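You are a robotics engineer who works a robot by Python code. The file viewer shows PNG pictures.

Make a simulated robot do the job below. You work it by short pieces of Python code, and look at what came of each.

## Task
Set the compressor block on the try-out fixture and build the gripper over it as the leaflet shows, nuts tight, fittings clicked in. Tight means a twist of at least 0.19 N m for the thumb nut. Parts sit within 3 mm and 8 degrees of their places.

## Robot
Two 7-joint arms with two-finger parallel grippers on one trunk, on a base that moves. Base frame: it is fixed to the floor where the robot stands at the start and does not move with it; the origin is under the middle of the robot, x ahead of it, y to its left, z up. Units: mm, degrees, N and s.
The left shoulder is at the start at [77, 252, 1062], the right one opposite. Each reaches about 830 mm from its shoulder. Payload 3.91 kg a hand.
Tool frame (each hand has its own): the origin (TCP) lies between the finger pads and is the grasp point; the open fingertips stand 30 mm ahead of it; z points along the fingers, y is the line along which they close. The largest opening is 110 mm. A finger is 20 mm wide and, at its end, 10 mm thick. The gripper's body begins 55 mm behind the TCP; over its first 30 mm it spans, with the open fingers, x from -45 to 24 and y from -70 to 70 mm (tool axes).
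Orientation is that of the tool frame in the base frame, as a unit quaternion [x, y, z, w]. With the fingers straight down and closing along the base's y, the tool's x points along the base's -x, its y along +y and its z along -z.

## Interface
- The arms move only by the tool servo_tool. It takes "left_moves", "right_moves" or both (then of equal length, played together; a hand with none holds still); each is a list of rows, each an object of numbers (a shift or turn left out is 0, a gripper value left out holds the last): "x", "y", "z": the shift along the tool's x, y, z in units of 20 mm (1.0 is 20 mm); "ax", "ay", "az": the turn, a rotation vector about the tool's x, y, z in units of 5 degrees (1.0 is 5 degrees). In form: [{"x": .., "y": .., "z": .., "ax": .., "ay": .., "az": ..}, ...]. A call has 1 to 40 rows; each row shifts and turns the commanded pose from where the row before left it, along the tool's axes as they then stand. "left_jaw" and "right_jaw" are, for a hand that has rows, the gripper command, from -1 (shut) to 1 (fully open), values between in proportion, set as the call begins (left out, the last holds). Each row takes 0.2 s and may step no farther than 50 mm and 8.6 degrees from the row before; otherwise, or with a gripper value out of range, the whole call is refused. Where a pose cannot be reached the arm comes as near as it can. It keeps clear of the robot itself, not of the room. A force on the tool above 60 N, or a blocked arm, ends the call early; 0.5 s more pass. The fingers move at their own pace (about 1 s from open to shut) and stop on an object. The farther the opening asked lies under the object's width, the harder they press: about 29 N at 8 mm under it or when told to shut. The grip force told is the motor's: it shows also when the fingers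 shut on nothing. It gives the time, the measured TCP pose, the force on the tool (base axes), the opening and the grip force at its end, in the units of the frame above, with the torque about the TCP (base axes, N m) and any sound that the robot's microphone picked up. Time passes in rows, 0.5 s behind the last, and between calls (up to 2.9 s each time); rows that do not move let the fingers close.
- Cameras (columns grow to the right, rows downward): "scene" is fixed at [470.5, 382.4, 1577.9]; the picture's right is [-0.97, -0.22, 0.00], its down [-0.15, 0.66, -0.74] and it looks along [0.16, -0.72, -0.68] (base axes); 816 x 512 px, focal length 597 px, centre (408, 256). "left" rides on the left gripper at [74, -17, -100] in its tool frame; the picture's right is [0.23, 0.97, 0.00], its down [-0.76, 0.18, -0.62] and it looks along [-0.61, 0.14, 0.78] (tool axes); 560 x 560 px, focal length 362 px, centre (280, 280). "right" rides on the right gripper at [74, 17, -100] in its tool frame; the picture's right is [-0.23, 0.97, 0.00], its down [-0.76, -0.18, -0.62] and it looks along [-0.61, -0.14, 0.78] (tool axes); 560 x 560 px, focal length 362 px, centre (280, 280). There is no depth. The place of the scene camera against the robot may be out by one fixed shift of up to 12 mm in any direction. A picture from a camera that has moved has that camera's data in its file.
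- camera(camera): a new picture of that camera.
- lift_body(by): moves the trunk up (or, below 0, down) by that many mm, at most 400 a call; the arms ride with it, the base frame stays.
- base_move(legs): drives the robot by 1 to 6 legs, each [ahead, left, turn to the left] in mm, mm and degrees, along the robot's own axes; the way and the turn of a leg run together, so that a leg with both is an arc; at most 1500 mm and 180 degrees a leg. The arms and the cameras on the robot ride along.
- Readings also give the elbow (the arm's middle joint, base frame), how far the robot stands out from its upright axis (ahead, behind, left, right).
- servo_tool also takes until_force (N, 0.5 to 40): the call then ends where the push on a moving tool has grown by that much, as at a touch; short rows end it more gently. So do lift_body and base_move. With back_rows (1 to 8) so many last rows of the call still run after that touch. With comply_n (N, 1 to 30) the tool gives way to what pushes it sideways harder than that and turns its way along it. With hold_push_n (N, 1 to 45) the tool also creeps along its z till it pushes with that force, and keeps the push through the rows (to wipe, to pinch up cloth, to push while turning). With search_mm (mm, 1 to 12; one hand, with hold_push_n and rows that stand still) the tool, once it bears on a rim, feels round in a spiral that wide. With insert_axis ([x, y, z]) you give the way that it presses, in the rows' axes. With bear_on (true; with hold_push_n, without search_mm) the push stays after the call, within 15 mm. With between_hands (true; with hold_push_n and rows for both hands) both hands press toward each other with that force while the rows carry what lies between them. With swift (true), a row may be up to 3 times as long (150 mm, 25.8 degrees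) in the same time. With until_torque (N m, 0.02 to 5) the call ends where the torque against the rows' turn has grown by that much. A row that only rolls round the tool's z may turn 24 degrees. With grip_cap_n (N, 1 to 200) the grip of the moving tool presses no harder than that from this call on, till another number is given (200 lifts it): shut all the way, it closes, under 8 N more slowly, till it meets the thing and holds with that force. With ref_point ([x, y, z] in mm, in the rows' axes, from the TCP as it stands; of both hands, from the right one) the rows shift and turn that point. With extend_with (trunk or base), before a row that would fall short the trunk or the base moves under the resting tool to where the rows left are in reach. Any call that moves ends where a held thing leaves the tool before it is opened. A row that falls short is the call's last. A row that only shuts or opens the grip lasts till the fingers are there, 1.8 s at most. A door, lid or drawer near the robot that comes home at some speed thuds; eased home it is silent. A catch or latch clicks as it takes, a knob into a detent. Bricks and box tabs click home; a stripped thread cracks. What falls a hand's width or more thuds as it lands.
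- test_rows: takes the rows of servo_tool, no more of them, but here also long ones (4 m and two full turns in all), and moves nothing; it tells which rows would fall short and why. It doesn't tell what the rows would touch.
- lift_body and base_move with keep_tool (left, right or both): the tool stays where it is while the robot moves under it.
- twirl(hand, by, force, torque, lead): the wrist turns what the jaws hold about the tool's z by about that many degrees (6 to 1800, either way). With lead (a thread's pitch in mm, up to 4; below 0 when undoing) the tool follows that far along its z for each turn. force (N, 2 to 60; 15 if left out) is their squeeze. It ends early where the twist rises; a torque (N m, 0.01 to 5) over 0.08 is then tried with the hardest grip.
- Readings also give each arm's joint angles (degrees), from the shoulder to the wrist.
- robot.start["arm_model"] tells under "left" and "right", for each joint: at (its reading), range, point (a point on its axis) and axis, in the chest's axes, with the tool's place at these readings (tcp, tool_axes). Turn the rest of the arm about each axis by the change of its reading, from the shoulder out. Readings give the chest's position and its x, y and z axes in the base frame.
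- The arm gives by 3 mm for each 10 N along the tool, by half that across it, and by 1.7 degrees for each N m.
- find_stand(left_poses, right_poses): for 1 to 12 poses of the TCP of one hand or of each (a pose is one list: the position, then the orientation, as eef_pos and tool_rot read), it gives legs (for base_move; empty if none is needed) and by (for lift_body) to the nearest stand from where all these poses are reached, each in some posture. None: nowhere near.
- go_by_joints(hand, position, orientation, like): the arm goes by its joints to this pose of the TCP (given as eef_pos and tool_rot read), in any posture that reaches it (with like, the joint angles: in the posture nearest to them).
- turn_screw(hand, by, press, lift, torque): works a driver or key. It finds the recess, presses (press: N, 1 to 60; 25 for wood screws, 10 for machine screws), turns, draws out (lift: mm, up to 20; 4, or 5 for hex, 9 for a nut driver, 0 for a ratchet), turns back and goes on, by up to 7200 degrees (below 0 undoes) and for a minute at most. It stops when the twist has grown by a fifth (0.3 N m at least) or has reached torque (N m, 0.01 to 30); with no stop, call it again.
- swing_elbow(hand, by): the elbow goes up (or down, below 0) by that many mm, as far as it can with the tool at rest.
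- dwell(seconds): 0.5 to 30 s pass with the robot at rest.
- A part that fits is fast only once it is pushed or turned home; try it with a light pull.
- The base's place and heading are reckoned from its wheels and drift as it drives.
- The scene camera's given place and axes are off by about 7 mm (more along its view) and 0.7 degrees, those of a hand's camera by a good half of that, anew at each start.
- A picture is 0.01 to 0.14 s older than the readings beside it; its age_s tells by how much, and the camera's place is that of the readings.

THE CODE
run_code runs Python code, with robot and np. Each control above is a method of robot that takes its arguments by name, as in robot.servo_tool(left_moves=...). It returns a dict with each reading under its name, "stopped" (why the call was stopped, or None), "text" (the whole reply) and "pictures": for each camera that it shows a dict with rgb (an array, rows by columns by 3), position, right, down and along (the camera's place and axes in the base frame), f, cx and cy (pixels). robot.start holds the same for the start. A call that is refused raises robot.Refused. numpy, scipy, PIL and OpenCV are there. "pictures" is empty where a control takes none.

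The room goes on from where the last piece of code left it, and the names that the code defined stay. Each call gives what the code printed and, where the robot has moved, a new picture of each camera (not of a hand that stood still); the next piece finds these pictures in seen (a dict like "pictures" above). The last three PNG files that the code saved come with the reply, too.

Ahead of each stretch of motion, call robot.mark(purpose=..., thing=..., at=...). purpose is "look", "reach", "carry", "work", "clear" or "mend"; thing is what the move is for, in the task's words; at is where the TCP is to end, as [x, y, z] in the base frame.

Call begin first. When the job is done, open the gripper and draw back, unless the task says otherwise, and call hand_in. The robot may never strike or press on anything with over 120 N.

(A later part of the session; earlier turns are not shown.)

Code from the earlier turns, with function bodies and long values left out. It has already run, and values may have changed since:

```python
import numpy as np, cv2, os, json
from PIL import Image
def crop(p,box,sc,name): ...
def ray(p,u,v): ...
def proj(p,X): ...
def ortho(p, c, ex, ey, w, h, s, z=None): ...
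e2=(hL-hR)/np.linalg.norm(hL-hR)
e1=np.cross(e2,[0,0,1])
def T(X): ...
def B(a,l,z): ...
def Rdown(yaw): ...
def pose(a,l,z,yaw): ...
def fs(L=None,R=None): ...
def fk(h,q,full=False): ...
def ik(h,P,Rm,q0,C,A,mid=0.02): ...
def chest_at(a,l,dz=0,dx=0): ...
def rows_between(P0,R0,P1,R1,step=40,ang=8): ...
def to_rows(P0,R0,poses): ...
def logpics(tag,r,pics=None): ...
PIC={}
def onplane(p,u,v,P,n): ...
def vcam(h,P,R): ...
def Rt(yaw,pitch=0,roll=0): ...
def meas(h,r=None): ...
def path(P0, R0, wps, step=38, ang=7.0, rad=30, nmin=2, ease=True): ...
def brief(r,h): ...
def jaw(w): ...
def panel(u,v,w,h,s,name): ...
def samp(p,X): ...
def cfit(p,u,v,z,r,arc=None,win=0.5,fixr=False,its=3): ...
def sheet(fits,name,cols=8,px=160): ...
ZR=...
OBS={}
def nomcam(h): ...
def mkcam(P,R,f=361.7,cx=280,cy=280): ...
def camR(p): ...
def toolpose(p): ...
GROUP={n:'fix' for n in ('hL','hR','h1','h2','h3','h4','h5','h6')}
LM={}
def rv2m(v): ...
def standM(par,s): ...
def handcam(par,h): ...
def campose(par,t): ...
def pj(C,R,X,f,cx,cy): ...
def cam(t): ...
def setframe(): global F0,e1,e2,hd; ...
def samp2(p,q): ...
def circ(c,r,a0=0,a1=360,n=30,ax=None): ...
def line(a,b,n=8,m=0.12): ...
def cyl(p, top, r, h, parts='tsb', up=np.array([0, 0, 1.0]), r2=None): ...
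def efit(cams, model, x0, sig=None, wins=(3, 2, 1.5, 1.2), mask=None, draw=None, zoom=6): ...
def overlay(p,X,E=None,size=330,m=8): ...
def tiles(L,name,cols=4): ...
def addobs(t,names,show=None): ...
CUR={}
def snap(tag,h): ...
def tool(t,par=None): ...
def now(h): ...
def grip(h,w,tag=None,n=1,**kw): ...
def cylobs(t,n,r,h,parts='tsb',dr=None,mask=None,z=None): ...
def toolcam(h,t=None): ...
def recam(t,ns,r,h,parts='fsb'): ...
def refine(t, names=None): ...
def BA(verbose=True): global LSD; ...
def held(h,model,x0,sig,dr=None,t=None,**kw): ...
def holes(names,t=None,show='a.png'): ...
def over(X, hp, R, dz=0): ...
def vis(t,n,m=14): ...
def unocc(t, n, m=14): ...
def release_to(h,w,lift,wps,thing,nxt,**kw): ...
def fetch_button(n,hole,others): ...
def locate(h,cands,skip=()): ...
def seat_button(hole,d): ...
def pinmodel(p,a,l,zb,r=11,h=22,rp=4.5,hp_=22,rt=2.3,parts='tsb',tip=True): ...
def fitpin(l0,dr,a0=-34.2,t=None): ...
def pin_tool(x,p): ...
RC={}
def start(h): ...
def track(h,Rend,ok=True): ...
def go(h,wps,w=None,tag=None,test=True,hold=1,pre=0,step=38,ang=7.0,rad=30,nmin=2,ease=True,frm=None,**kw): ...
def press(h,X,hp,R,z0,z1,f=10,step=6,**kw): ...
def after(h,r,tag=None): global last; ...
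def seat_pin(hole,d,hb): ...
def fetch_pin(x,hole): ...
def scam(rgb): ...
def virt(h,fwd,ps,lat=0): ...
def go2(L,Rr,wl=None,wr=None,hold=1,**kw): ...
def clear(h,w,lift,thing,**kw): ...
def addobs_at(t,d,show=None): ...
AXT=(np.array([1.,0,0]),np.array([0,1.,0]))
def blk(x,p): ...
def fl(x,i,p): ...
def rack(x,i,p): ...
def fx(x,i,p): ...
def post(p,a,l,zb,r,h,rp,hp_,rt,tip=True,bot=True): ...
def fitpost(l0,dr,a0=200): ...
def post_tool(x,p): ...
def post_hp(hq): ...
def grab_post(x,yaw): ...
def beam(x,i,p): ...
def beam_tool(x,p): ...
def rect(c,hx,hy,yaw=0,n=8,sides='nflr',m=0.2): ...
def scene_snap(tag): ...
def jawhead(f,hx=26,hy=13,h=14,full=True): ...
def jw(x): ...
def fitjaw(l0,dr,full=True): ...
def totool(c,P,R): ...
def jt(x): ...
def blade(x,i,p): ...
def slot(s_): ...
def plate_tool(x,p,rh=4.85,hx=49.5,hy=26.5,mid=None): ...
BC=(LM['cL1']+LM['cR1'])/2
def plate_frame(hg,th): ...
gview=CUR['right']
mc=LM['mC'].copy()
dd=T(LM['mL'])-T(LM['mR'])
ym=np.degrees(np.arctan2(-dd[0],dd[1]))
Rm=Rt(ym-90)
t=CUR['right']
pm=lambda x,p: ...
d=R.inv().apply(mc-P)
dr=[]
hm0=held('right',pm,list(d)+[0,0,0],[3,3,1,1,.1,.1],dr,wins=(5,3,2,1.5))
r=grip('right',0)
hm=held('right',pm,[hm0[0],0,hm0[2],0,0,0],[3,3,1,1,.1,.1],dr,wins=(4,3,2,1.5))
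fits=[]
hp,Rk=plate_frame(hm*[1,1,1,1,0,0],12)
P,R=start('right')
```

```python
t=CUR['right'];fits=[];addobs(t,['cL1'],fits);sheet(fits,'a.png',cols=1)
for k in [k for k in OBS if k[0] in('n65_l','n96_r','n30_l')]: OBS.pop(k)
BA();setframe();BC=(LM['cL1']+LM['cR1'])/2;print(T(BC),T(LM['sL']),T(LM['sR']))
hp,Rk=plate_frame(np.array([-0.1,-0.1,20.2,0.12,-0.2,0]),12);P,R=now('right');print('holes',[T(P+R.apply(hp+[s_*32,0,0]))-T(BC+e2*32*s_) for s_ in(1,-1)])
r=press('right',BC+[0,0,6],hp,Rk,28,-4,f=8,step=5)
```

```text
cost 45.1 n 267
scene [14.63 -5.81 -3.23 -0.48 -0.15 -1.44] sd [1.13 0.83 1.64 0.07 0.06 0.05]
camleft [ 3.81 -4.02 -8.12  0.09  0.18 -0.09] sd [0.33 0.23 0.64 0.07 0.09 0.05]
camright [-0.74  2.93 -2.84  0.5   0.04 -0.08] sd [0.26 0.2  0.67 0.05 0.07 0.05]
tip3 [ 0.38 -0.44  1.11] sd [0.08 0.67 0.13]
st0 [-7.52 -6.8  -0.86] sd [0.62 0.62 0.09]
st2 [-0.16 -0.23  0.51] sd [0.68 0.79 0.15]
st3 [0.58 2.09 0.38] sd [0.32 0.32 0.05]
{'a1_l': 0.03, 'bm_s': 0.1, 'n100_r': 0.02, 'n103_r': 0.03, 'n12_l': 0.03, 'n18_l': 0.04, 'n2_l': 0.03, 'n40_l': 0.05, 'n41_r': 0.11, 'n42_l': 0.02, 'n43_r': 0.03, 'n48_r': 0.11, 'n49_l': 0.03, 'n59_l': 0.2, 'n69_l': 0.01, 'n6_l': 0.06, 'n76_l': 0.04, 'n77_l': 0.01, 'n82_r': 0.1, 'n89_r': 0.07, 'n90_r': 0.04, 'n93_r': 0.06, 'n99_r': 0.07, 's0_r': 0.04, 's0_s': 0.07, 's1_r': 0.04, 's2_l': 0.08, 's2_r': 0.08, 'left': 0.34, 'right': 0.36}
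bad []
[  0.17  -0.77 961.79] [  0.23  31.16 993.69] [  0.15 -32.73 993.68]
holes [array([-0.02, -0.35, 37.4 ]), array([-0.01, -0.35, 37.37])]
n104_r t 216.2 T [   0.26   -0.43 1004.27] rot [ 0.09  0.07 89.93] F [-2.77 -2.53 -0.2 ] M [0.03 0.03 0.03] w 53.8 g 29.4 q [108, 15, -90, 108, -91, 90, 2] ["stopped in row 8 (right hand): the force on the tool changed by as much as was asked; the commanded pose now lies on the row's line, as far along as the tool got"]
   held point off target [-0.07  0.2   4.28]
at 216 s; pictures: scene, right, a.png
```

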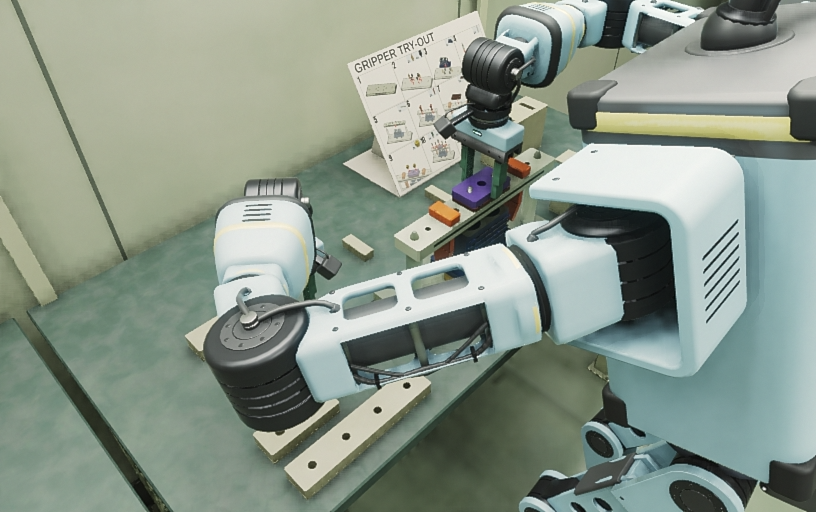

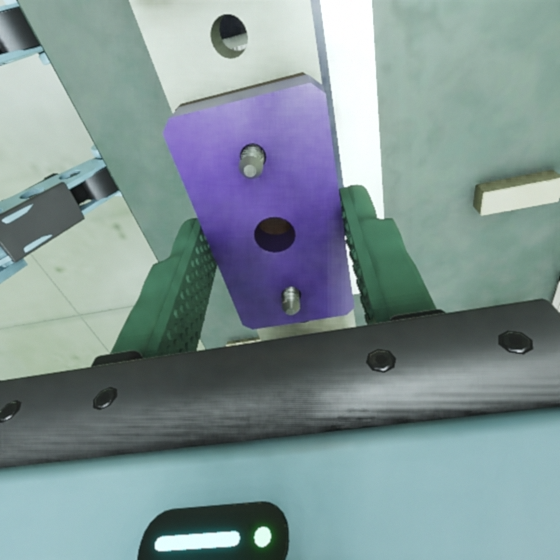

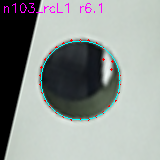

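```python
dr=[];c=cam('n99_r')
print('gasket top',efit([c],lambda x,i,p:rect(B(*x[:3]),26.45,49.5,x[3],n=12),[0,-1,968,0],draw=dr,wins=(3,2,1.5,1.2)))
tc=toolcam('right','n102_r')
crop(tc,(150,60,340,140),7,'b.png');print([ (k,proj(tc,[50,-0.1,20.1+k]).round(1).tolist()) for k in(0,10,12,14,16)])
ys=np.arange(-4,14,0.5);pr=samp(tc,np.array([[[50.0,y,20.1+k] for y in range(-15,16,3)] for k in ys*2])).mean(1)
for k,v in zip(ys*2,pr):print(k,v.round(0),end='; ')
tc=toolcam('right','n95_r');print();pr=samp(tc,np.array([[[50.3,y,22.8+k] for y in range(-15,16,3)] for k in np.arange(-3,13)])).mean(1)
for k,v in zip(np.arange(-3,13),pr):print(k,v.round(0),end='; ')
tiles(dr,'a.png')
```

```text
gasket top (array([ -0.06,  -0.13, 970.72,   0.02]), array([0.05, 0.04, 0.17, 0.12]))
[(0, [237.2, 101.8]), (10, [240.2, 94.6]), (12, [240.8, 93.2]), (14, [241.3, 91.9]), (16, [241.8, 90.7])]
-8.0 [148. 138. 199.]; -7.0 [149. 139. 199.]; -6.0 [149. 140. 199.]; -5.0 [150. 140. 199.]; -4.0 [150. 140. 199.]; -3.0 [150. 141. 199.]; -2.0 [152. 143. 201.]; -1.0 [151. 143. 200.]; 0.0 [142. 135. 190.]; 1.0 [118. 113. 166.]; 2.0 [ 90.  86. 137.]; 3.0 [ 73.  70. 119.]; 4.0 [ 68.  66. 113.]; 5.0 [ 67.  67. 112.]; 6.0 [ 67.  67. 112.]; 7.0 [ 67.  67. 112.]; 8.0 [ 67.  67. 111.]; 9.0 [ 66.  66. 110.]; 10.0 [ 65.  65. 108.]; 11.0 [ 63.  64. 106.]; 12.0 [ 62.  64. 102.]; 13.0 [ 63.  67. 100.]; 14.0 [ 68.  74. 100.]; 15.0 [ 76.  85. 103.]; 16.0 [ 83.  95. 105.]; 17.0 [ 87. 101. 105.]; 18.0 [ 89. 104. 104.]; 19.0 [ 89. 105. 102.]; 20.0 [ 89. 105. 101.]; 21.0 [ 90. 106. 102.]; 22.0 [ 91. 108. 103.]; 23.0 [ 93. 109. 105.]; 24.0 [ 94. 111. 107.]; 25.0 [ 96. 113. 108.]; 26.0 [ 97. 114. 109.]; 27.0 [ 99. 116. 111.]; 
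-3 [163. 136. 114.]; -2 [164. 137. 114.]; -1 [163. 133. 110.]; 0 [151. 118.  94.]; 1 [134.  99.  75.]; 2 [118.  84.  59.]; 3 [106.  74.  51.]; 4 [96. 70. 48.]; 5 [90. 69. 50.]; 6 [86. 70. 52.]; 7 [82. 70. 54.]; 8 [79. 70. 55.]; 9 [76. 71. 57.]; 10 [76. 75. 62.]; 11 [79. 82. 71.]; 12 [84. 91. 81.];
at 216 s; pictures: b.png, a.png
```

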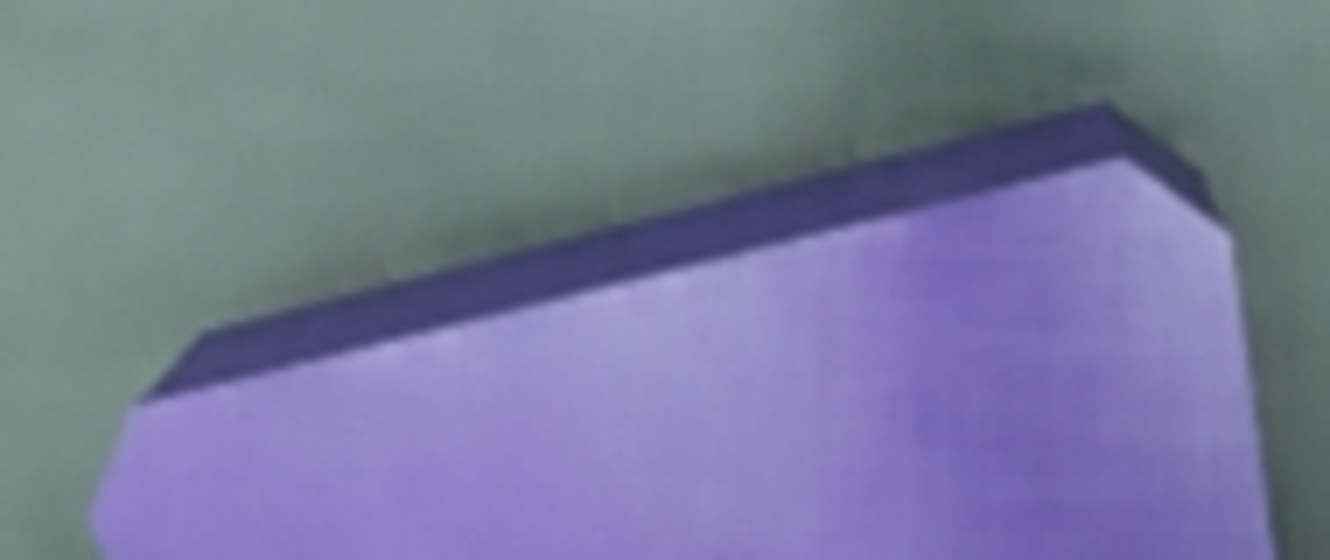

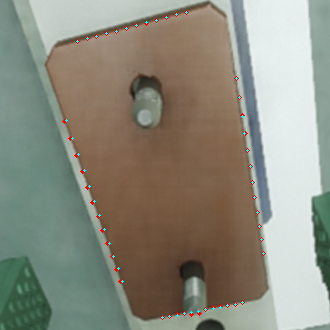

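```python
dr=[];n0=T(LM['nL']);print(n0,T(LM['nR']))
cs=[cam('n77_l'),cam('n65_l'),cam('s0_s'),cam('n82_r')]
x,sd=efit(cs,lambda x,i,p:cyl(p,B(*x[:3]),x[3],x[4],'tsb')+[circ(B(*x[:3]),x[5],n=16)],list(n0)+[13,14,4],draw=dr,wins=(3,2,1.5,1.2));print(x,sd);ND=x
tiles(dr,'a.png')
cr=[]
for t,box in(('n66_l',(440,255,515,325)),('n33_l',(35,255,110,325)),('s0_s',(285,327,317,357)),('s0_s',(603,196,635,226))):
    cr.append(np.array(Image.fromarray(PIC[t]['rgb']).crop(box).resize((450,420),Image.BICUBIC)))
tiles(cr,'b.png',4)
cS=cam('s0_s');print('tray',efit([cS,cam('n77_l'),cam('n65_l')],lambda x,i,p:rect(B(*x[:3]),x[3],x[4],x[5]),[84,400,786,33,62,0],wins=(6,4,3,2,1.5)))
```

```text
[ 78.18 355.09 808.83] [-114.31 -335.    808.8 ]
[ 78.2  355.1  808.26  12.96  12.14   3.79] [0.06 0.05 0.12 0.03 0.24 0.06]
tray (array([ 80.06, 400.11, 786.54,  34.19,  65.27,  -0.05]), array([0.09, 0.09, 0.19, 0.06, 0.08, 0.1 ]))
at 216 s; pictures: a.png, b.png
```

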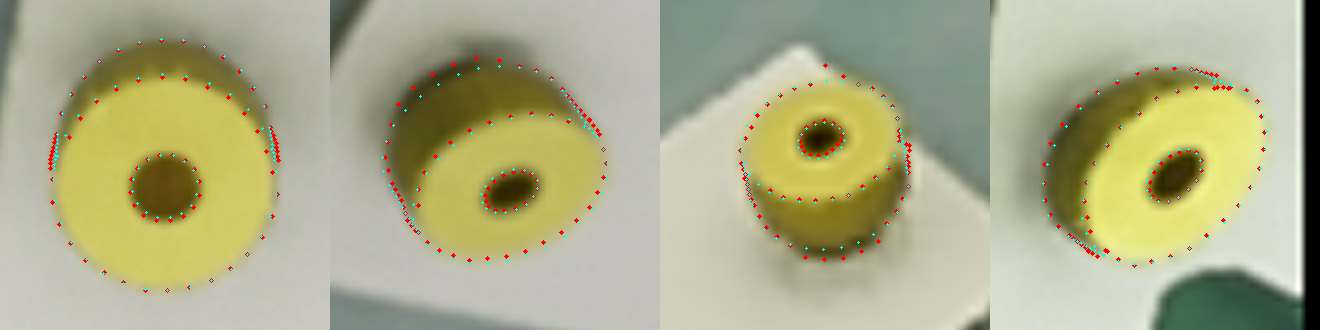

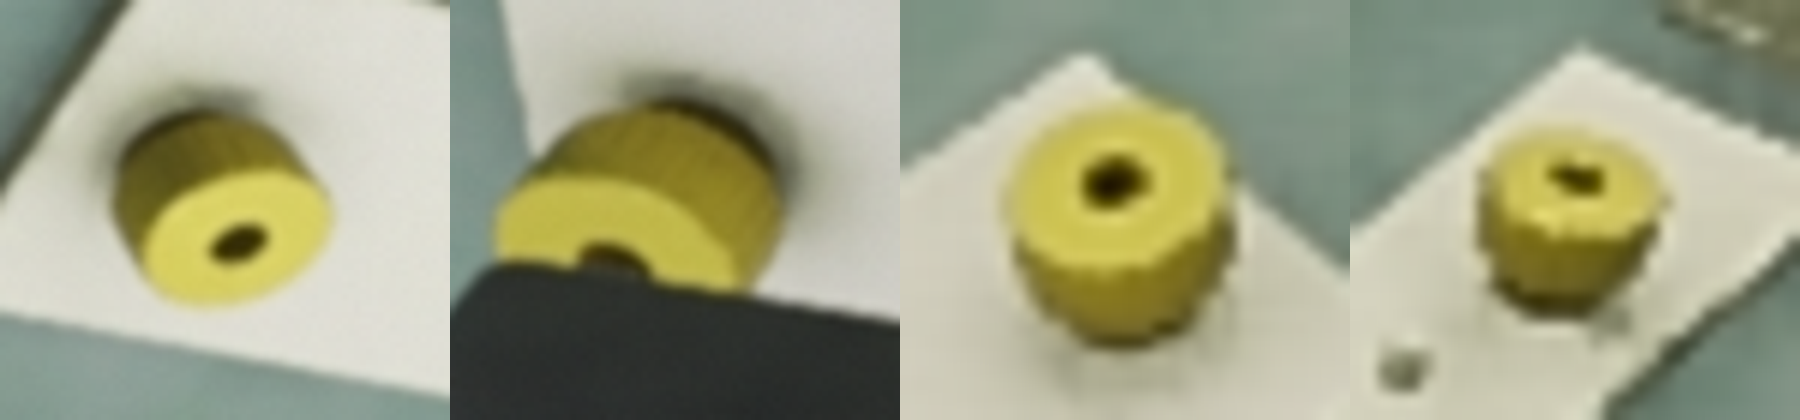

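```python
clear('right',76,45,'purple plate');pview=CUR['right']
nl=B(78.2,355.1,808.4);nr=B(-114.3,-335,808.4)
robot.mark(purpose="reach",thing="thumb nut",at=list(nl+[0,0,13]))
go2([(nl+[0,0,52],Rt(90))],[(B(-30,-250,1045),Rt(-90)),(B(-100,-330,930),Rt(-90)),(nr+[0,0,58],Rt(-90))],wl=46,wr=46,hold=2,rad=60)
def fitnut(h,X,dr,sz=.3):
    m=T(X);x,sd=efit([cam(CUR[h])],lambda x,i,p:cyl(p,B(*x[:3]),12.96,12.1,'t')+[circ(B(*x[:3]),3.9,n=24)],m,sig=[3,3,sz],draw=dr,wins=(6,4,3,2,1.5));print('nut',x,sd);return B(*x)
dr=[];nl2=fitnut('left',nl,dr);nr2=fitnut('right',nr,dr);tiles(dr,'a.png')
```

```text
n105_r t 216.8 T [   0.91    0.33 1004.93] rot [ 0.07  0.01 89.97] F [-0.82 -1.3  -0.15] M [ 0.    0.   -0.01] w 76.1 g 0.1 q [108, 15, -90, 108, -91, 90, 2] []
n106_r t 217.7 T [   1.6     0.81 1048.63] rot [-0.01  0.06 90.  ] F [ 0.28 -0.06  0.4 ] M [-0.02 -0.    0.  ] w 76.1 g 0.1 q [112, 15, -86, 107, -86, 94, 2] []
   rows 2 err(bench) [ 0.69  0.47 -1.3 ] [ 0.03 -0.16 -0.  ]
n107_l t 221.3 T [ 77.87 356.59 860.26] rot [  0.12   0.26 -89.99] F [-0.05 -0.26 -0.27] M [-0.02  0.03  0.02] w 45.7 g 0.2 q [79, 59, -76, 99, -107, 81, -51] []
   err [-0.33  1.49 -0.14]
n108_r t 221.3 T [-115.02 -334.91  867.29] rot [-0.01  0.03 89.91] F [-0.09 -0.14 -0.6 ] M [-0.    0.02  0.01] w 45.9 g 0.1 q [85, 82, -98, 138, -117, 72, -29] []
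   err [-0.72  0.09  0.89]
nut [ 77.63 357.15 806.14] [0.08 0.24 0.52]
nut [-114.72 -335.44  806.96] [0.11 0.31 0.65]
at 221 s; pictures: scene, right, left, a.png
```

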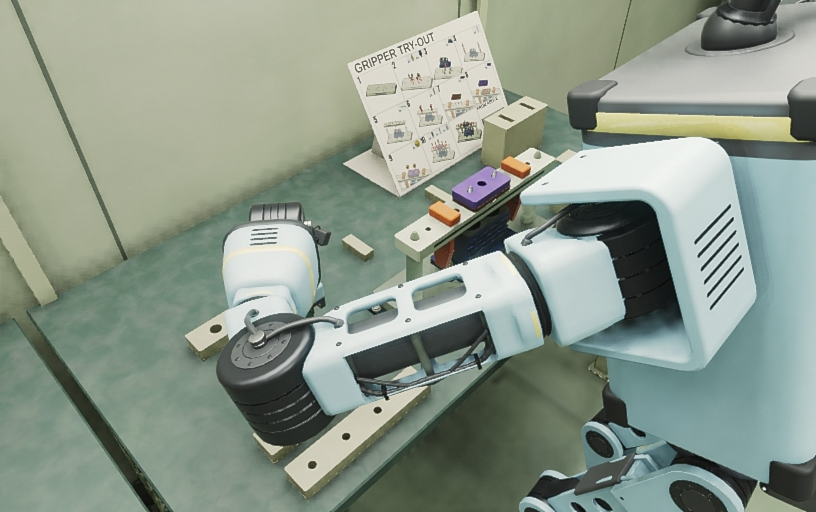

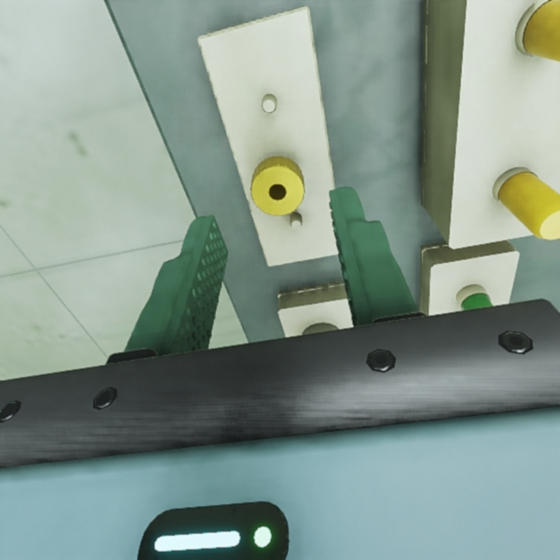

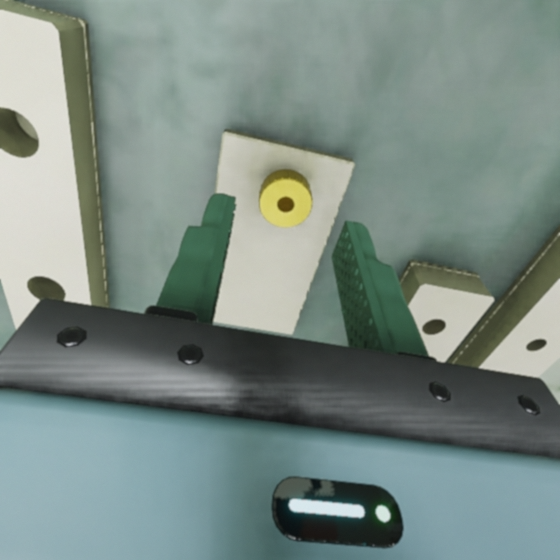

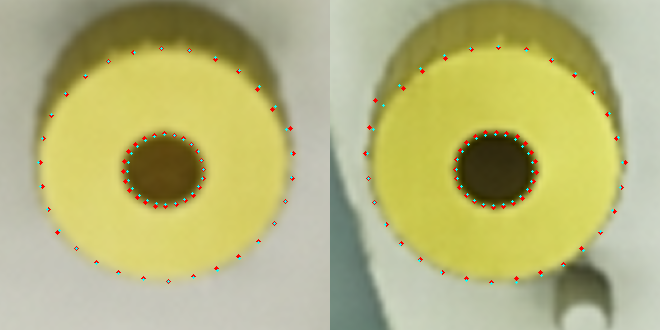

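```python
ZR['nL']=(808.6,3.9);ZR['nR']=(808.6,3.9);GROUP['nL']=GROUP['nR']='nut'
fits=[];addobs('n107_l',['nL'],fits);addobs('n108_r',['nR'],fits);addobs(pview,['cL1'],fits);sheet(fits,'a.png',cols=3)
BA();setframe();BC=(LM['cL1']+LM['cR1'])/2;print(T(LM['nL']),T(LM['nR']),T(now('left')[0]),T(now('right')[0]))
def nut_in_tool(h,z,dr):
    x,sd=efit([toolcam(h,CUR[h])],lambda x,i,p:[circ(np.array([x[0],x[1],z]),3.95,n=30,ax=AXT),circ(np.array([x[0],x[1],z]),x[2],120,240,n=12,ax=AXT)],[0,0,12.8],sig=[3,3,.5],draw=dr,wins=(8,5,3,2,1.5));print('nut in tool',x,z);return np.array([x[0],x[1],z])
go('left',[(LM['nL']+[0,0,32],Rt(90)),(LM['nL']+[0,0,13],Rt(90))],step=14,rad=6,hold=2)
dr=[];P,R=now('left');d=R.inv().apply(LM['nL']-P);print(d);dn=nut_in_tool('left',d[2],dr);tiles(dr,'b.png')
```

```text
cost 46.2 n 275
scene [14.51 -5.78 -2.91 -0.47 -0.15 -1.43] sd [1.11 0.79 1.58 0.07 0.06 0.05]
camleft [ 3.85 -4.04 -8.14  0.08  0.18 -0.09] sd [0.32 0.23 0.63 0.06 0.09 0.05]
camright [-0.73  2.93 -2.87  0.5   0.04 -0.08] sd [0.26 0.19 0.67 0.05 0.07 0.05]
tip3 [ 0.39 -0.42  1.13] sd [0.08 0.66 0.12]
st0 [-7.53 -6.79 -0.85] sd [0.62 0.62 0.09]
st2 [-0.1  -0.25  0.51] sd [0.68 0.79 0.15]
st3 [0.52 1.98 0.38] sd [0.31 0.31 0.05]
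{'a1_l': 0.03, 'bm_s': 0.1, 'n100_r': 0.02, 'n103_r': 0.03, 'n106_r': 0.01, 'n107_l': 0.03, 'n108_r': 0.01, 'n12_l': 0.03, 'n18_l': 0.04, 'n2_l': 0.03, 'n40_l': 0.05, 'n41_r': 0.11, 'n42_l': 0.02, 'n43_r': 0.03, 'n48_r': 0.11, 'n49_l': 0.03, 'n59_l': 0.2, 'n69_l': 0.01, 'n6_l': 0.06, 'n76_l': 0.04, 'n77_l': 0.02, 'n82_r': 0.09, 'n89_r': 0.07, 'n90_r': 0.04, 'n93_r': 0.06, 'n99_r': 0.07, 's0_r': 0.04, 's0_s': 0.07, 's1_r': 0.05, 's2_l': 0.08, 's2_r': 0.08, 'left': 0.34, 'right': 0.35}
bad []
[ 78.19 355.18 808.88] [-114.34 -334.97  808.88] [ 77.91 355.99 860.03] [-114.96 -335.29  867.4 ]
n109_l t 222.4 T [ 78.1  354.51 822.44] rot [  0.06   0.26 -89.99] F [-0.01  0.36  0.21] M [-0.02 -0.02 -0.03] w 45.7 g 0.1 q [77, 57, -79, 95, -108, 76, -51] []
   rows 5 err(bench) [-0.09 -0.67  0.56] [-0.12  0.2   0.01]
[-0.72 -0.12 13.56]
nut in tool [-0.56 -0.01 12.59] 13.556148889819777
at 222 s; pictures: scene, left, a.png, b.png
```

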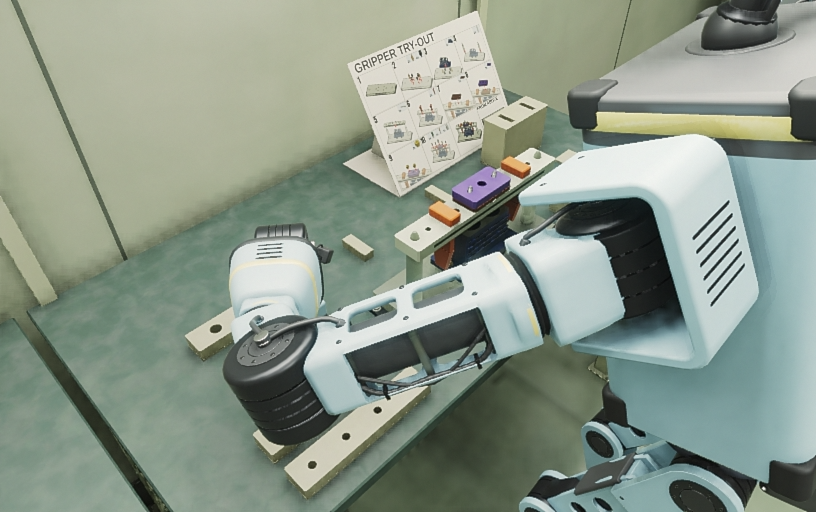

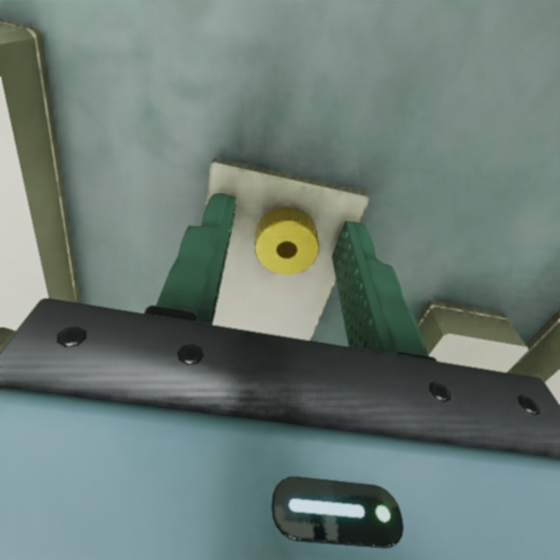

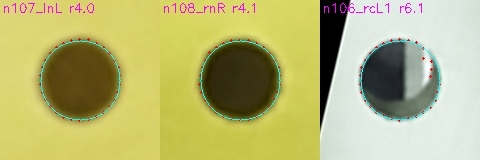

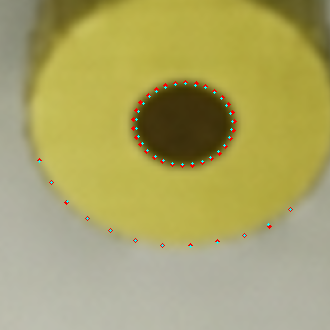

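```python
r=grip('left',0);assert 24<r['left_width']<28
robot.mark(purpose="carry",thing="thumb nut",at=list(LM['sL']+[0,0,33]))
hpn=dn+[0,0,22];P,R=start('left');Rn=Rt(180)
go('left',[(P+[0,0,110],Rt(110)),(B(55,250,1046),Rt(145)),(over(LM['sL'],hpn,Rn,17)+e2*30,Rt(178)),(over(LM['sL'],hpn,Rn,8),Rn)],rad=50,hold=3)
t=CUR['left'];c=cam(t);print({n:proj(c,LM[n]).round(0).tolist() for n in('cL2','cL1','sL','sR','cR1','cR2')})
dr=[];dn2=nut_in_tool('left',dn[2],dr);tiles(dr,'b.png')
```

```text
n110_l t 223.2 T [ 78.02 354.45 822.34] rot [  0.06   0.26 -89.99] F [ 0.04 -0.   -0.04] M [ 0.04  0.01 -0.02] w 24.9 g 28.9 q [77, 57, -79, 95, -109, 76, -51] []
n111_l t 227.1 T [   1.93   30.82 1038.03] rot [ -0.23  -0.24 179.89] F [ 0.23 -0.1  -0.52] M [ 0.01 -0.01  0.01] w 24.9 g 28.9 q [107, 19, -83, 111, -90, 97, 91] []
   rows 19 err(bench) [ 1.11 -0.28  0.75] [-0.15  0.14 -0.11]
{'cL2': [86.0, 143.0], 'cL1': [221.0, 173.0], 'sL': [285.0, 216.0], 'sR': [409.0, 242.0], 'cR1': [448.0, 224.0], 'cR2': [549.0, 247.0]}
nut in tool [-0.51 -0.   12.5 ] 13.556148889819777
at 227 s; pictures: scene, left, b.png
```

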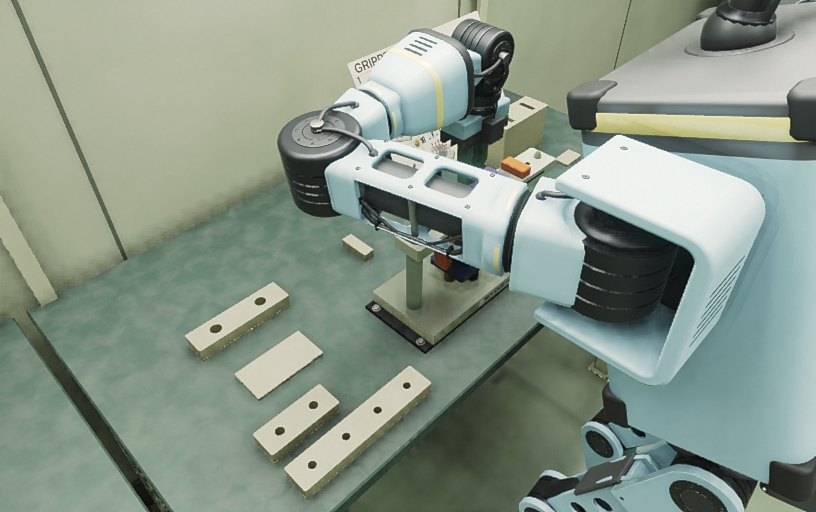

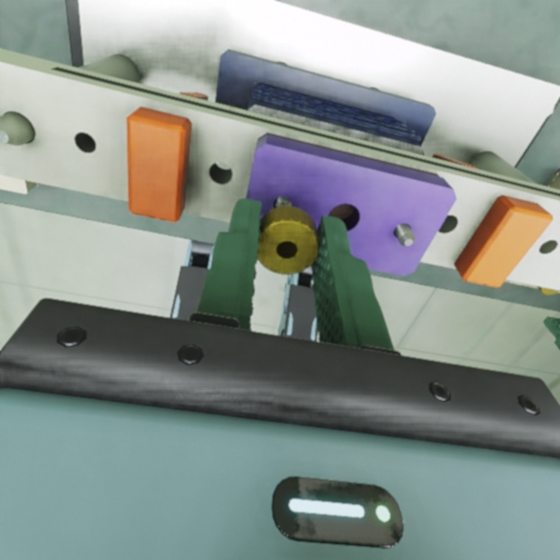

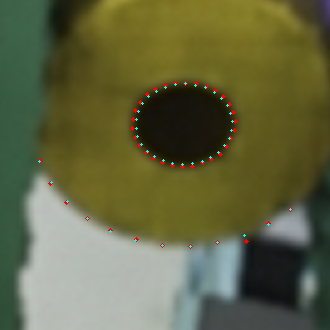

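```python
ZR.update(cL2=(962,4.95),cR2=(962,4.95),cL1=(962,6),cR1=(962,6))
t=CUR['left'];fits=[];addobs(t,['cL2','cL1','cR2','sR'],fits);sheet(fits,'a.png',cols=4)
for k in [k for k in OBS if k[0] in('n18_l','n103_r','n106_r')]: OBS.pop(k)
BA();setframe();BC=(LM['cL1']+LM['cR1'])/2
P,R=now('left');print(T(P+R.apply(hpn))-T(LM['sL']),T(LM['sL']))
r=press('left',LM['sL'],hpn,Rn,5,-8,f=3,step=2.2)
```

```text
cost 44.2 n 271
scene [14.53 -5.74 -3.23 -0.48 -0.14 -1.43] sd [1.09 0.79 1.54 0.06 0.06 0.05]
camleft [ 3.86 -4.01 -8.11  0.09  0.18 -0.09] sd [0.32 0.22 0.63 0.06 0.09 0.05]
camright [-0.75  2.92 -2.81  0.5   0.04 -0.08] sd [0.25 0.19 0.66 0.05 0.07 0.05]
tip3 [ 0.39 -0.4   1.12] sd [0.08 0.66 0.12]
st0 [-7.6  -6.81 -0.85] sd [0.62 0.62 0.09]
st2 [-0.17 -0.26  0.51] sd [0.68 0.79 0.15]
st3 [0.43 1.95 0.39] sd [0.32 0.32 0.05]
{'a1_l': 0.02, 'bm_s': 0.11, 'n100_r': 0.02, 'n107_l': 0.03, 'n108_r': 0.01, 'n111_l': 0.03, 'n12_l': 0.05, 'n2_l': 0.03, 'n40_l': 0.05, 'n41_r': 0.11, 'n42_l': 0.02, 'n43_r': 0.03, 'n48_r': 0.11, 'n49_l': 0.03, 'n59_l': 0.2, 'n69_l': 0.01, 'n6_l': 0.03, 'n76_l': 0.04, 'n77_l': 0.02, 'n82_r': 0.1, 'n89_r': 0.08, 'n90_r': 0.04, 'n93_r': 0.06, 'n99_r': 0.06, 's0_r': 0.04, 's0_s': 0.07, 's1_r': 0.05, 's2_l': 0.08, 's2_r': 0.08, 'left': 0.34, 'right': 0.36}
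bad []
[ 1.46 -0.58  8.95] [  0.29  31.12 993.67]
n112_l t 229.1 T [   0.15   31.12 1022.78] rot [ -0.36  -0.26 179.93] F [-0.13  0.39  0.5 ] M [ 0.02 -0.01 -0.03] w 24.9 g 29.2 q [106, 20, -84, 111, -92, 96, 92] ["stopped in row 7 (left hand): the force on the tool changed by as much as was asked; the commanded pose now lies on the row's line, as far along as the tool got"]
   held point off target [-0.56 -0.09 -6.46]
at 229 s; pictures: scene, left, a.png
```

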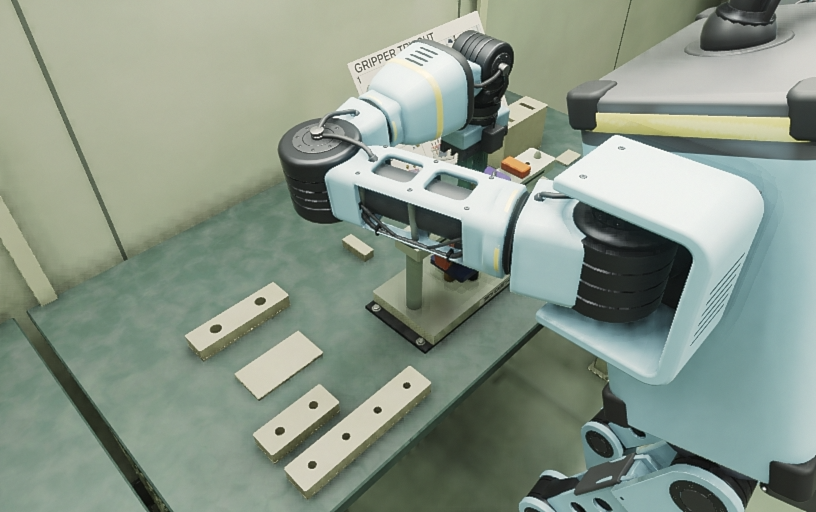

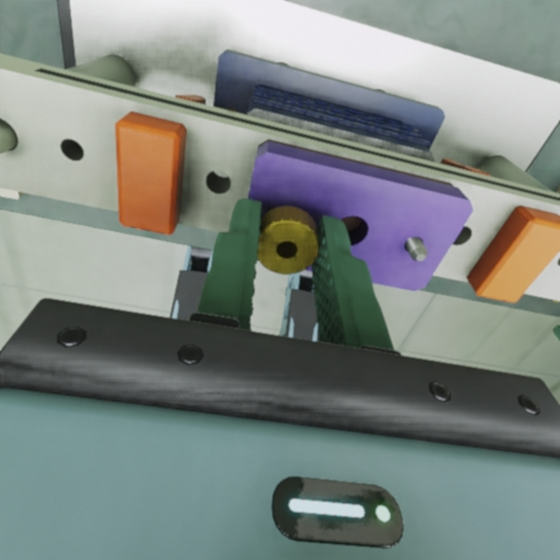

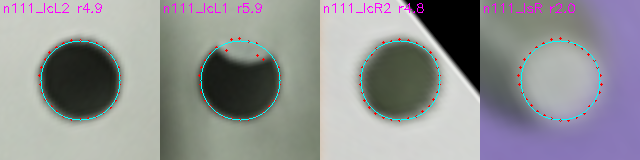

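```python
robot.mark(purpose="work",thing="thumb nut",at=list(now('left')[0]+[0,0,-3.4]))
rows=[dict(az=2),dict(az=3.5)]+[dict(az=4.5)]*8+[dict(az=3.5),dict(az=2)]
print(robot.test_rows(left_moves=rows)['text'])
r=robot.servo_tool(left_moves=rows,hold_push_n=4,until_torque=0.15);after('left',r);RC.pop('left',None)
print([l for l in r['text'].split('\n') if 'allow' in l])
```

```text
every row is in reach
n113_l t 232.4 T [   0.37   31.49 1021.25] rot [-0.14  0.2  55.37] F [-1.36  2.81  2.9 ] M [-0.02 -0.04  0.02] w 24.9 g 29.3 q [106, 19, -84, 111, -91, 96, -144] []
["left joints allow a turn about the tool's z of: [20.0, -310.0]"]
at 232 s; pictures: scene, left
```

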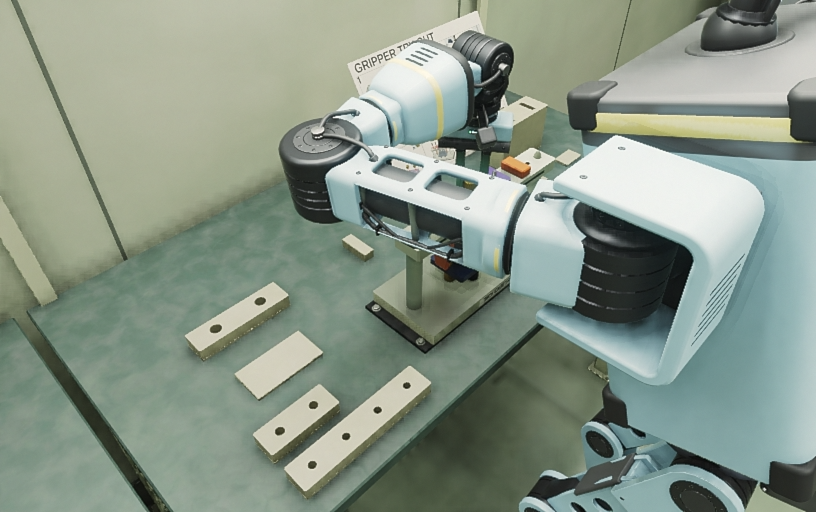

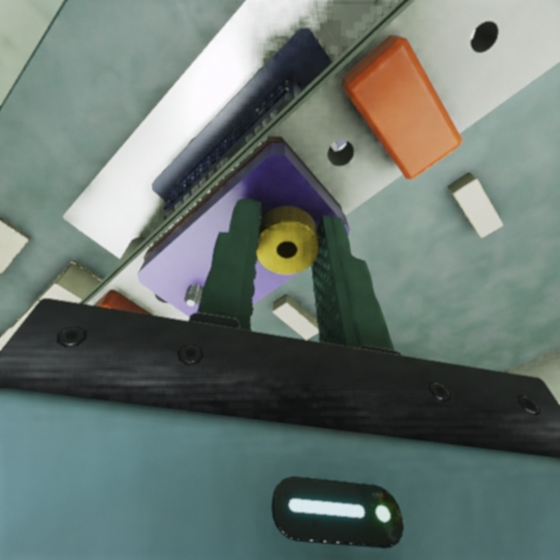

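```python
r=robot.twirl(hand='left',by=1440,force=15,torque=0.27,lead=1.25);print(r['text']);after('left',r);RC.pop('left',None)
Image.fromarray(PIC[CUR['left']]['rgb']).save('a.png')
```

```text
t: 295.1
left_eef_pos: [545.9, -446.7, 1017.7]
left_tool_rot: [0.701, 0.713, -0.006, -0.006]
left_contact_force: [-0.5, 0.1, 0.8]
left_mean force: [-0.22, -0.03, -0.07]
left_ft_torque: [0.02, -0.01, -0.04]
left_width: 38.9
left_grip_force: 0.2
left_joint angles: [101.6, 19.3, -80.0, 110.9, -93.7, 99.0, -144.8]
left_elbow: [694.1, -181.2, 1161.7]
right_eef_pos: [247.9, -687.4, 867.5]
right_tool_rot: [0.881, 0.473, 0.0, 0.0]
right_contact_force: [-0.3, 0.4, 0.7]
right_mean force: [0.03, -0.06, -0.12]
right_ft_torque: [0.0, 0.0, 0.01]
right_width: 45.9
right_grip_force: 0.0
right_joint angles: [84.9, 82.0, -97.6, 138.6, -117.2, 72.2, -28.7]
right_elbow: [-21.2, -795.9, 1165.7]
trunk travel left (down, up): [-457.0, 57.0]
robot x, y, heading: [205.7, -254.6, -33.2]
stands out: [451.0, 280.0, 394.0, 645.0]
chest position: [225.9, -270.4, 1206.9]
chest axes: [[0.7866, -0.5194, -0.334], [0.551, 0.8345, 0.0], [0.2787, -0.184, 0.9426]]
fingers rolled: 1080.0
strokes: 7
n114_l t 295.1 T [   0.25   31.72 1018.58] rot [ 0.81  0.49 55.53] F [-0.17 -0.15 -0.07] M [ 0.02  0.   -0.04] w 38.9 g 0.2 q [102, 19, -80, 111, -94, 99, -145] ['fingers rolled: 1080.0', 'strokes: 7']
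at 295 s; pictures: scene, left, a.png
```

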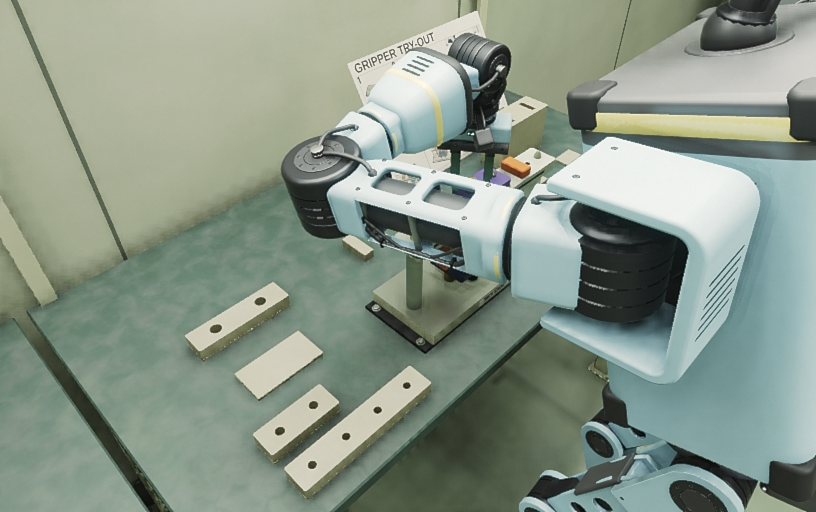

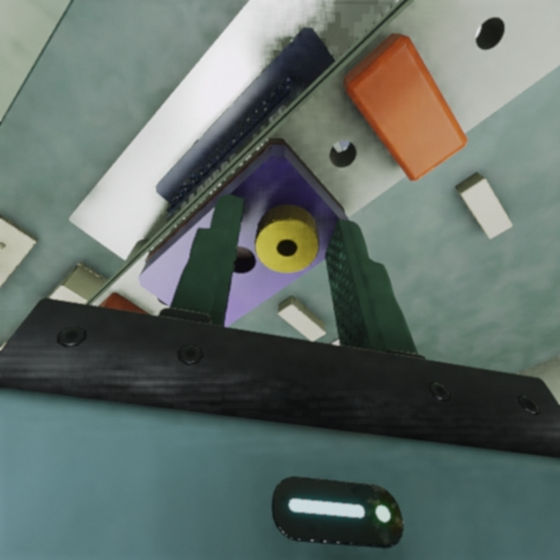

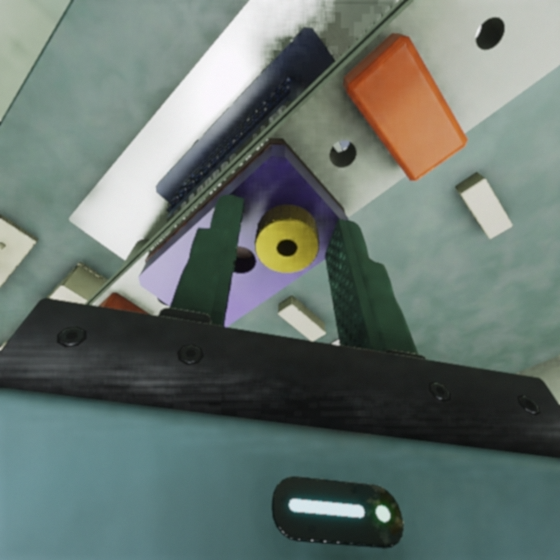

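```python
print(r['stopped'])
def nut_top(t,stud,lms,show='b.png'):
    fits=[];addobs(t,lms,fits);refine(t);c=cam(t)
    P,R=tool(t);uv=proj(c,P+R.apply([-0.5,0,14]));f=cfit(c,*uv,P[2]-14,3.95,win=.6);fits.append(('nut',c,f));sheet(fits,show,cols=len(fits))
    o,d=ray(c,*f['uv']);s_=((LM[stud]-o)[:2]@d[:2])/(d[:2]@d[:2]);X=o+s_*d;print(t,'nut top',T(X),'r',f['r']);return X[2]
for t,l in(('n112_l',['cL2','cL1','sR']),('n113_l',['cL2','cL1','sR']),('n114_l',['cL2','cL1'])): nut_top(t,'sL',l,t+'.png')
```

```text
None
refine n112_l [ 0.22 -0.1  -0.04  0.02 -0.    0.03] res 0.1225 T [   0.39   31.15 1022.74]
n112_l nut top [   0.26   31.23 1009.64] r 4.175467900142257
refine n113_l [-0.03 -0.05  0.68 -0.03  0.05  0.54] res 0.305 T [   0.38   31.43 1021.94]
n113_l nut top [   0.39   31.24 1008.81] r 4.081612428647624
refine n114_l [ 0.16 -0.67  0.3  -0.01 -0.    0.01] res 0.13 T [   0.76   31.25 1018.88]
n114_l nut top [   0.35   31.18 1004.99] r 4.046418327524911
at 295 s; pictures: n112_l.png, n113_l.png, n114_l.png
```

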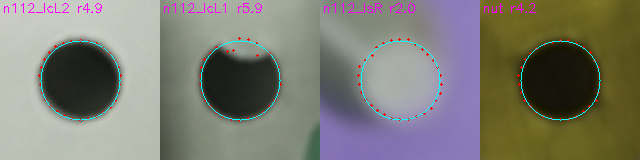

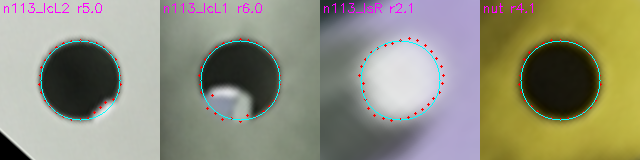

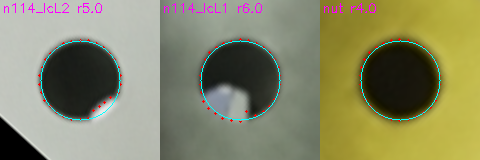

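```python
r=robot.twirl(hand='left',by=900,force=15,torque=0.27,lead=1.25);print(r['stopped']);after('left',r);RC.pop('left',None)
t=CUR['left'];c=cam(t);print({n:(proj(c,LM[n]).round(0).tolist(),unocc(t,n)) for n in('cL2','cL1','sR','cR1','cR2')})
```

```text
the twist at the wrist rose to the torque asked for
n115_l t 329.1 T [   1.     31.14 1018.08] rot [ 0.23  0.56 19.49] F [0.09 0.14 0.06] M [-0.02 -0.01  0.02] w 39.8 g 0.0 q [100, 19, -79, 111, -95, 100, -109] ['fingers rolled: 320.0', 'strokes: 4', 'stopped: the twist at the wrist rose to the torque asked for']
{'cL2': ([500.0, 180.0], True), 'cL1': ([356.0, 194.0], True), 'sR': ([141.0, 247.0], True), 'cR1': ([96.0, 219.0], True), 'cR2': ([-27.0, 231.0], False)}
at 329 s; pictures: scene, left
```

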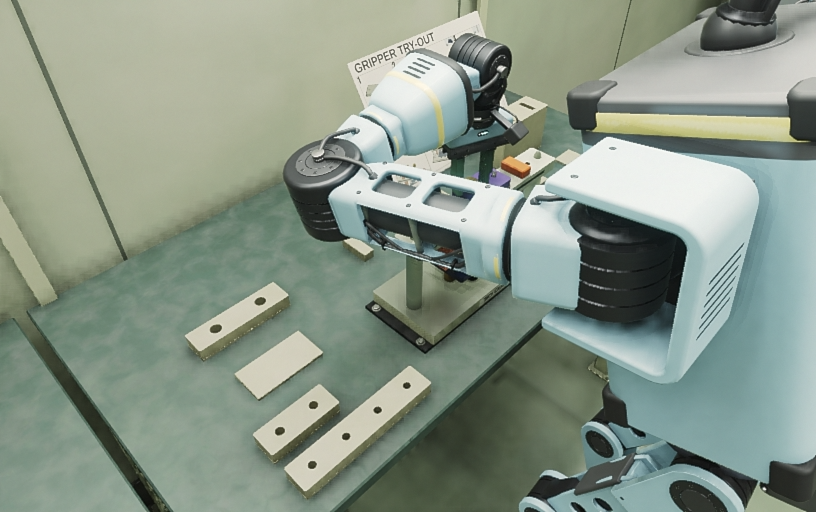

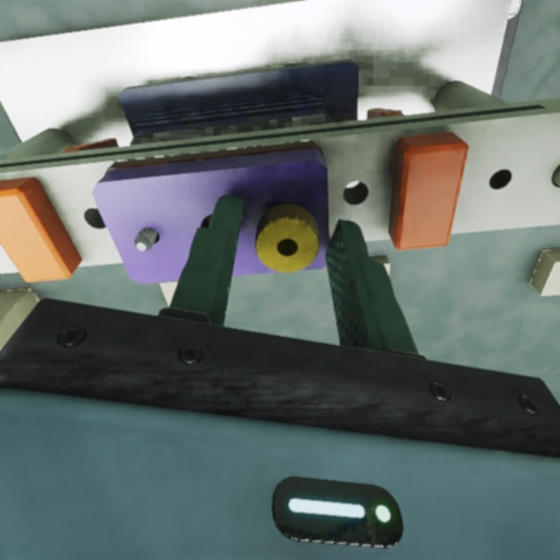

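```python
nut_top(CUR['left'],'sL',['cL2','cL1','sR'],'a.png')
P,R=start('left');robot.mark(purpose="clear",thing="thumb nut",at=list(B(40,340,1070)))
go('left',[(P+[0,0,55],R),(B(40,340,1075),Rt(0))],hold=0,rad=30)
robot.mark(purpose="reach",thing="thumb nut",at=list(LM['nR']+[0,0,13]))
go('right',[(LM['nR']+[0,0,32],Rt(-90)),(LM['nR']+[0,0,13],Rt(-90))],step=14,rad=6,hold=2)
dr=[];P,R=now('right');d=R.inv().apply(LM['nR']-P);print(d);dn=nut_in_tool('right',d[2],dr);tiles(dr,'b.png')
```

```text
refine n115_l [ 0.16 -0.12  0.05 -0.   -0.   -0.  ] res 0.06 T [   1.19   31.12 1018.13]
n115_l nut top [   0.3    31.22 1004.75] r 4.117084631605519
n116_l t 331.9 T [  40.57  341.55 1076.59] rot [0.26 0.18 0.32] F [ 0.63 -0.42  0.3 ] M [-0.01  0.01  0.04] w 39.8 g 0.0 q [108, 66, -77, 114, -85, 101, -132] []
   rows 12 err(bench) [0.57 1.55 1.59] [0.26 0.18 0.32]
n117_r t 333.4 T [-113.86 -335.87  821.2 ] rot [ 0.16  0.1  89.98] F [-0.25  0.48 -0.36] M [-0.02 -0.01 -0.01] w 45.9 g 0.0 q [80, 78, -100, 133, -124, 67, -27] []
   rows 7 err(bench) [ 0.5  -0.89 -0.66] [ 0.17 -0.04 -0.02]
[ 0.9  -0.46 12.34]
nut in tool [ 0.71 -0.42 12.68] 12.339420372108982
at 333 s; pictures: scene, right, left, a.png, b.png
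```

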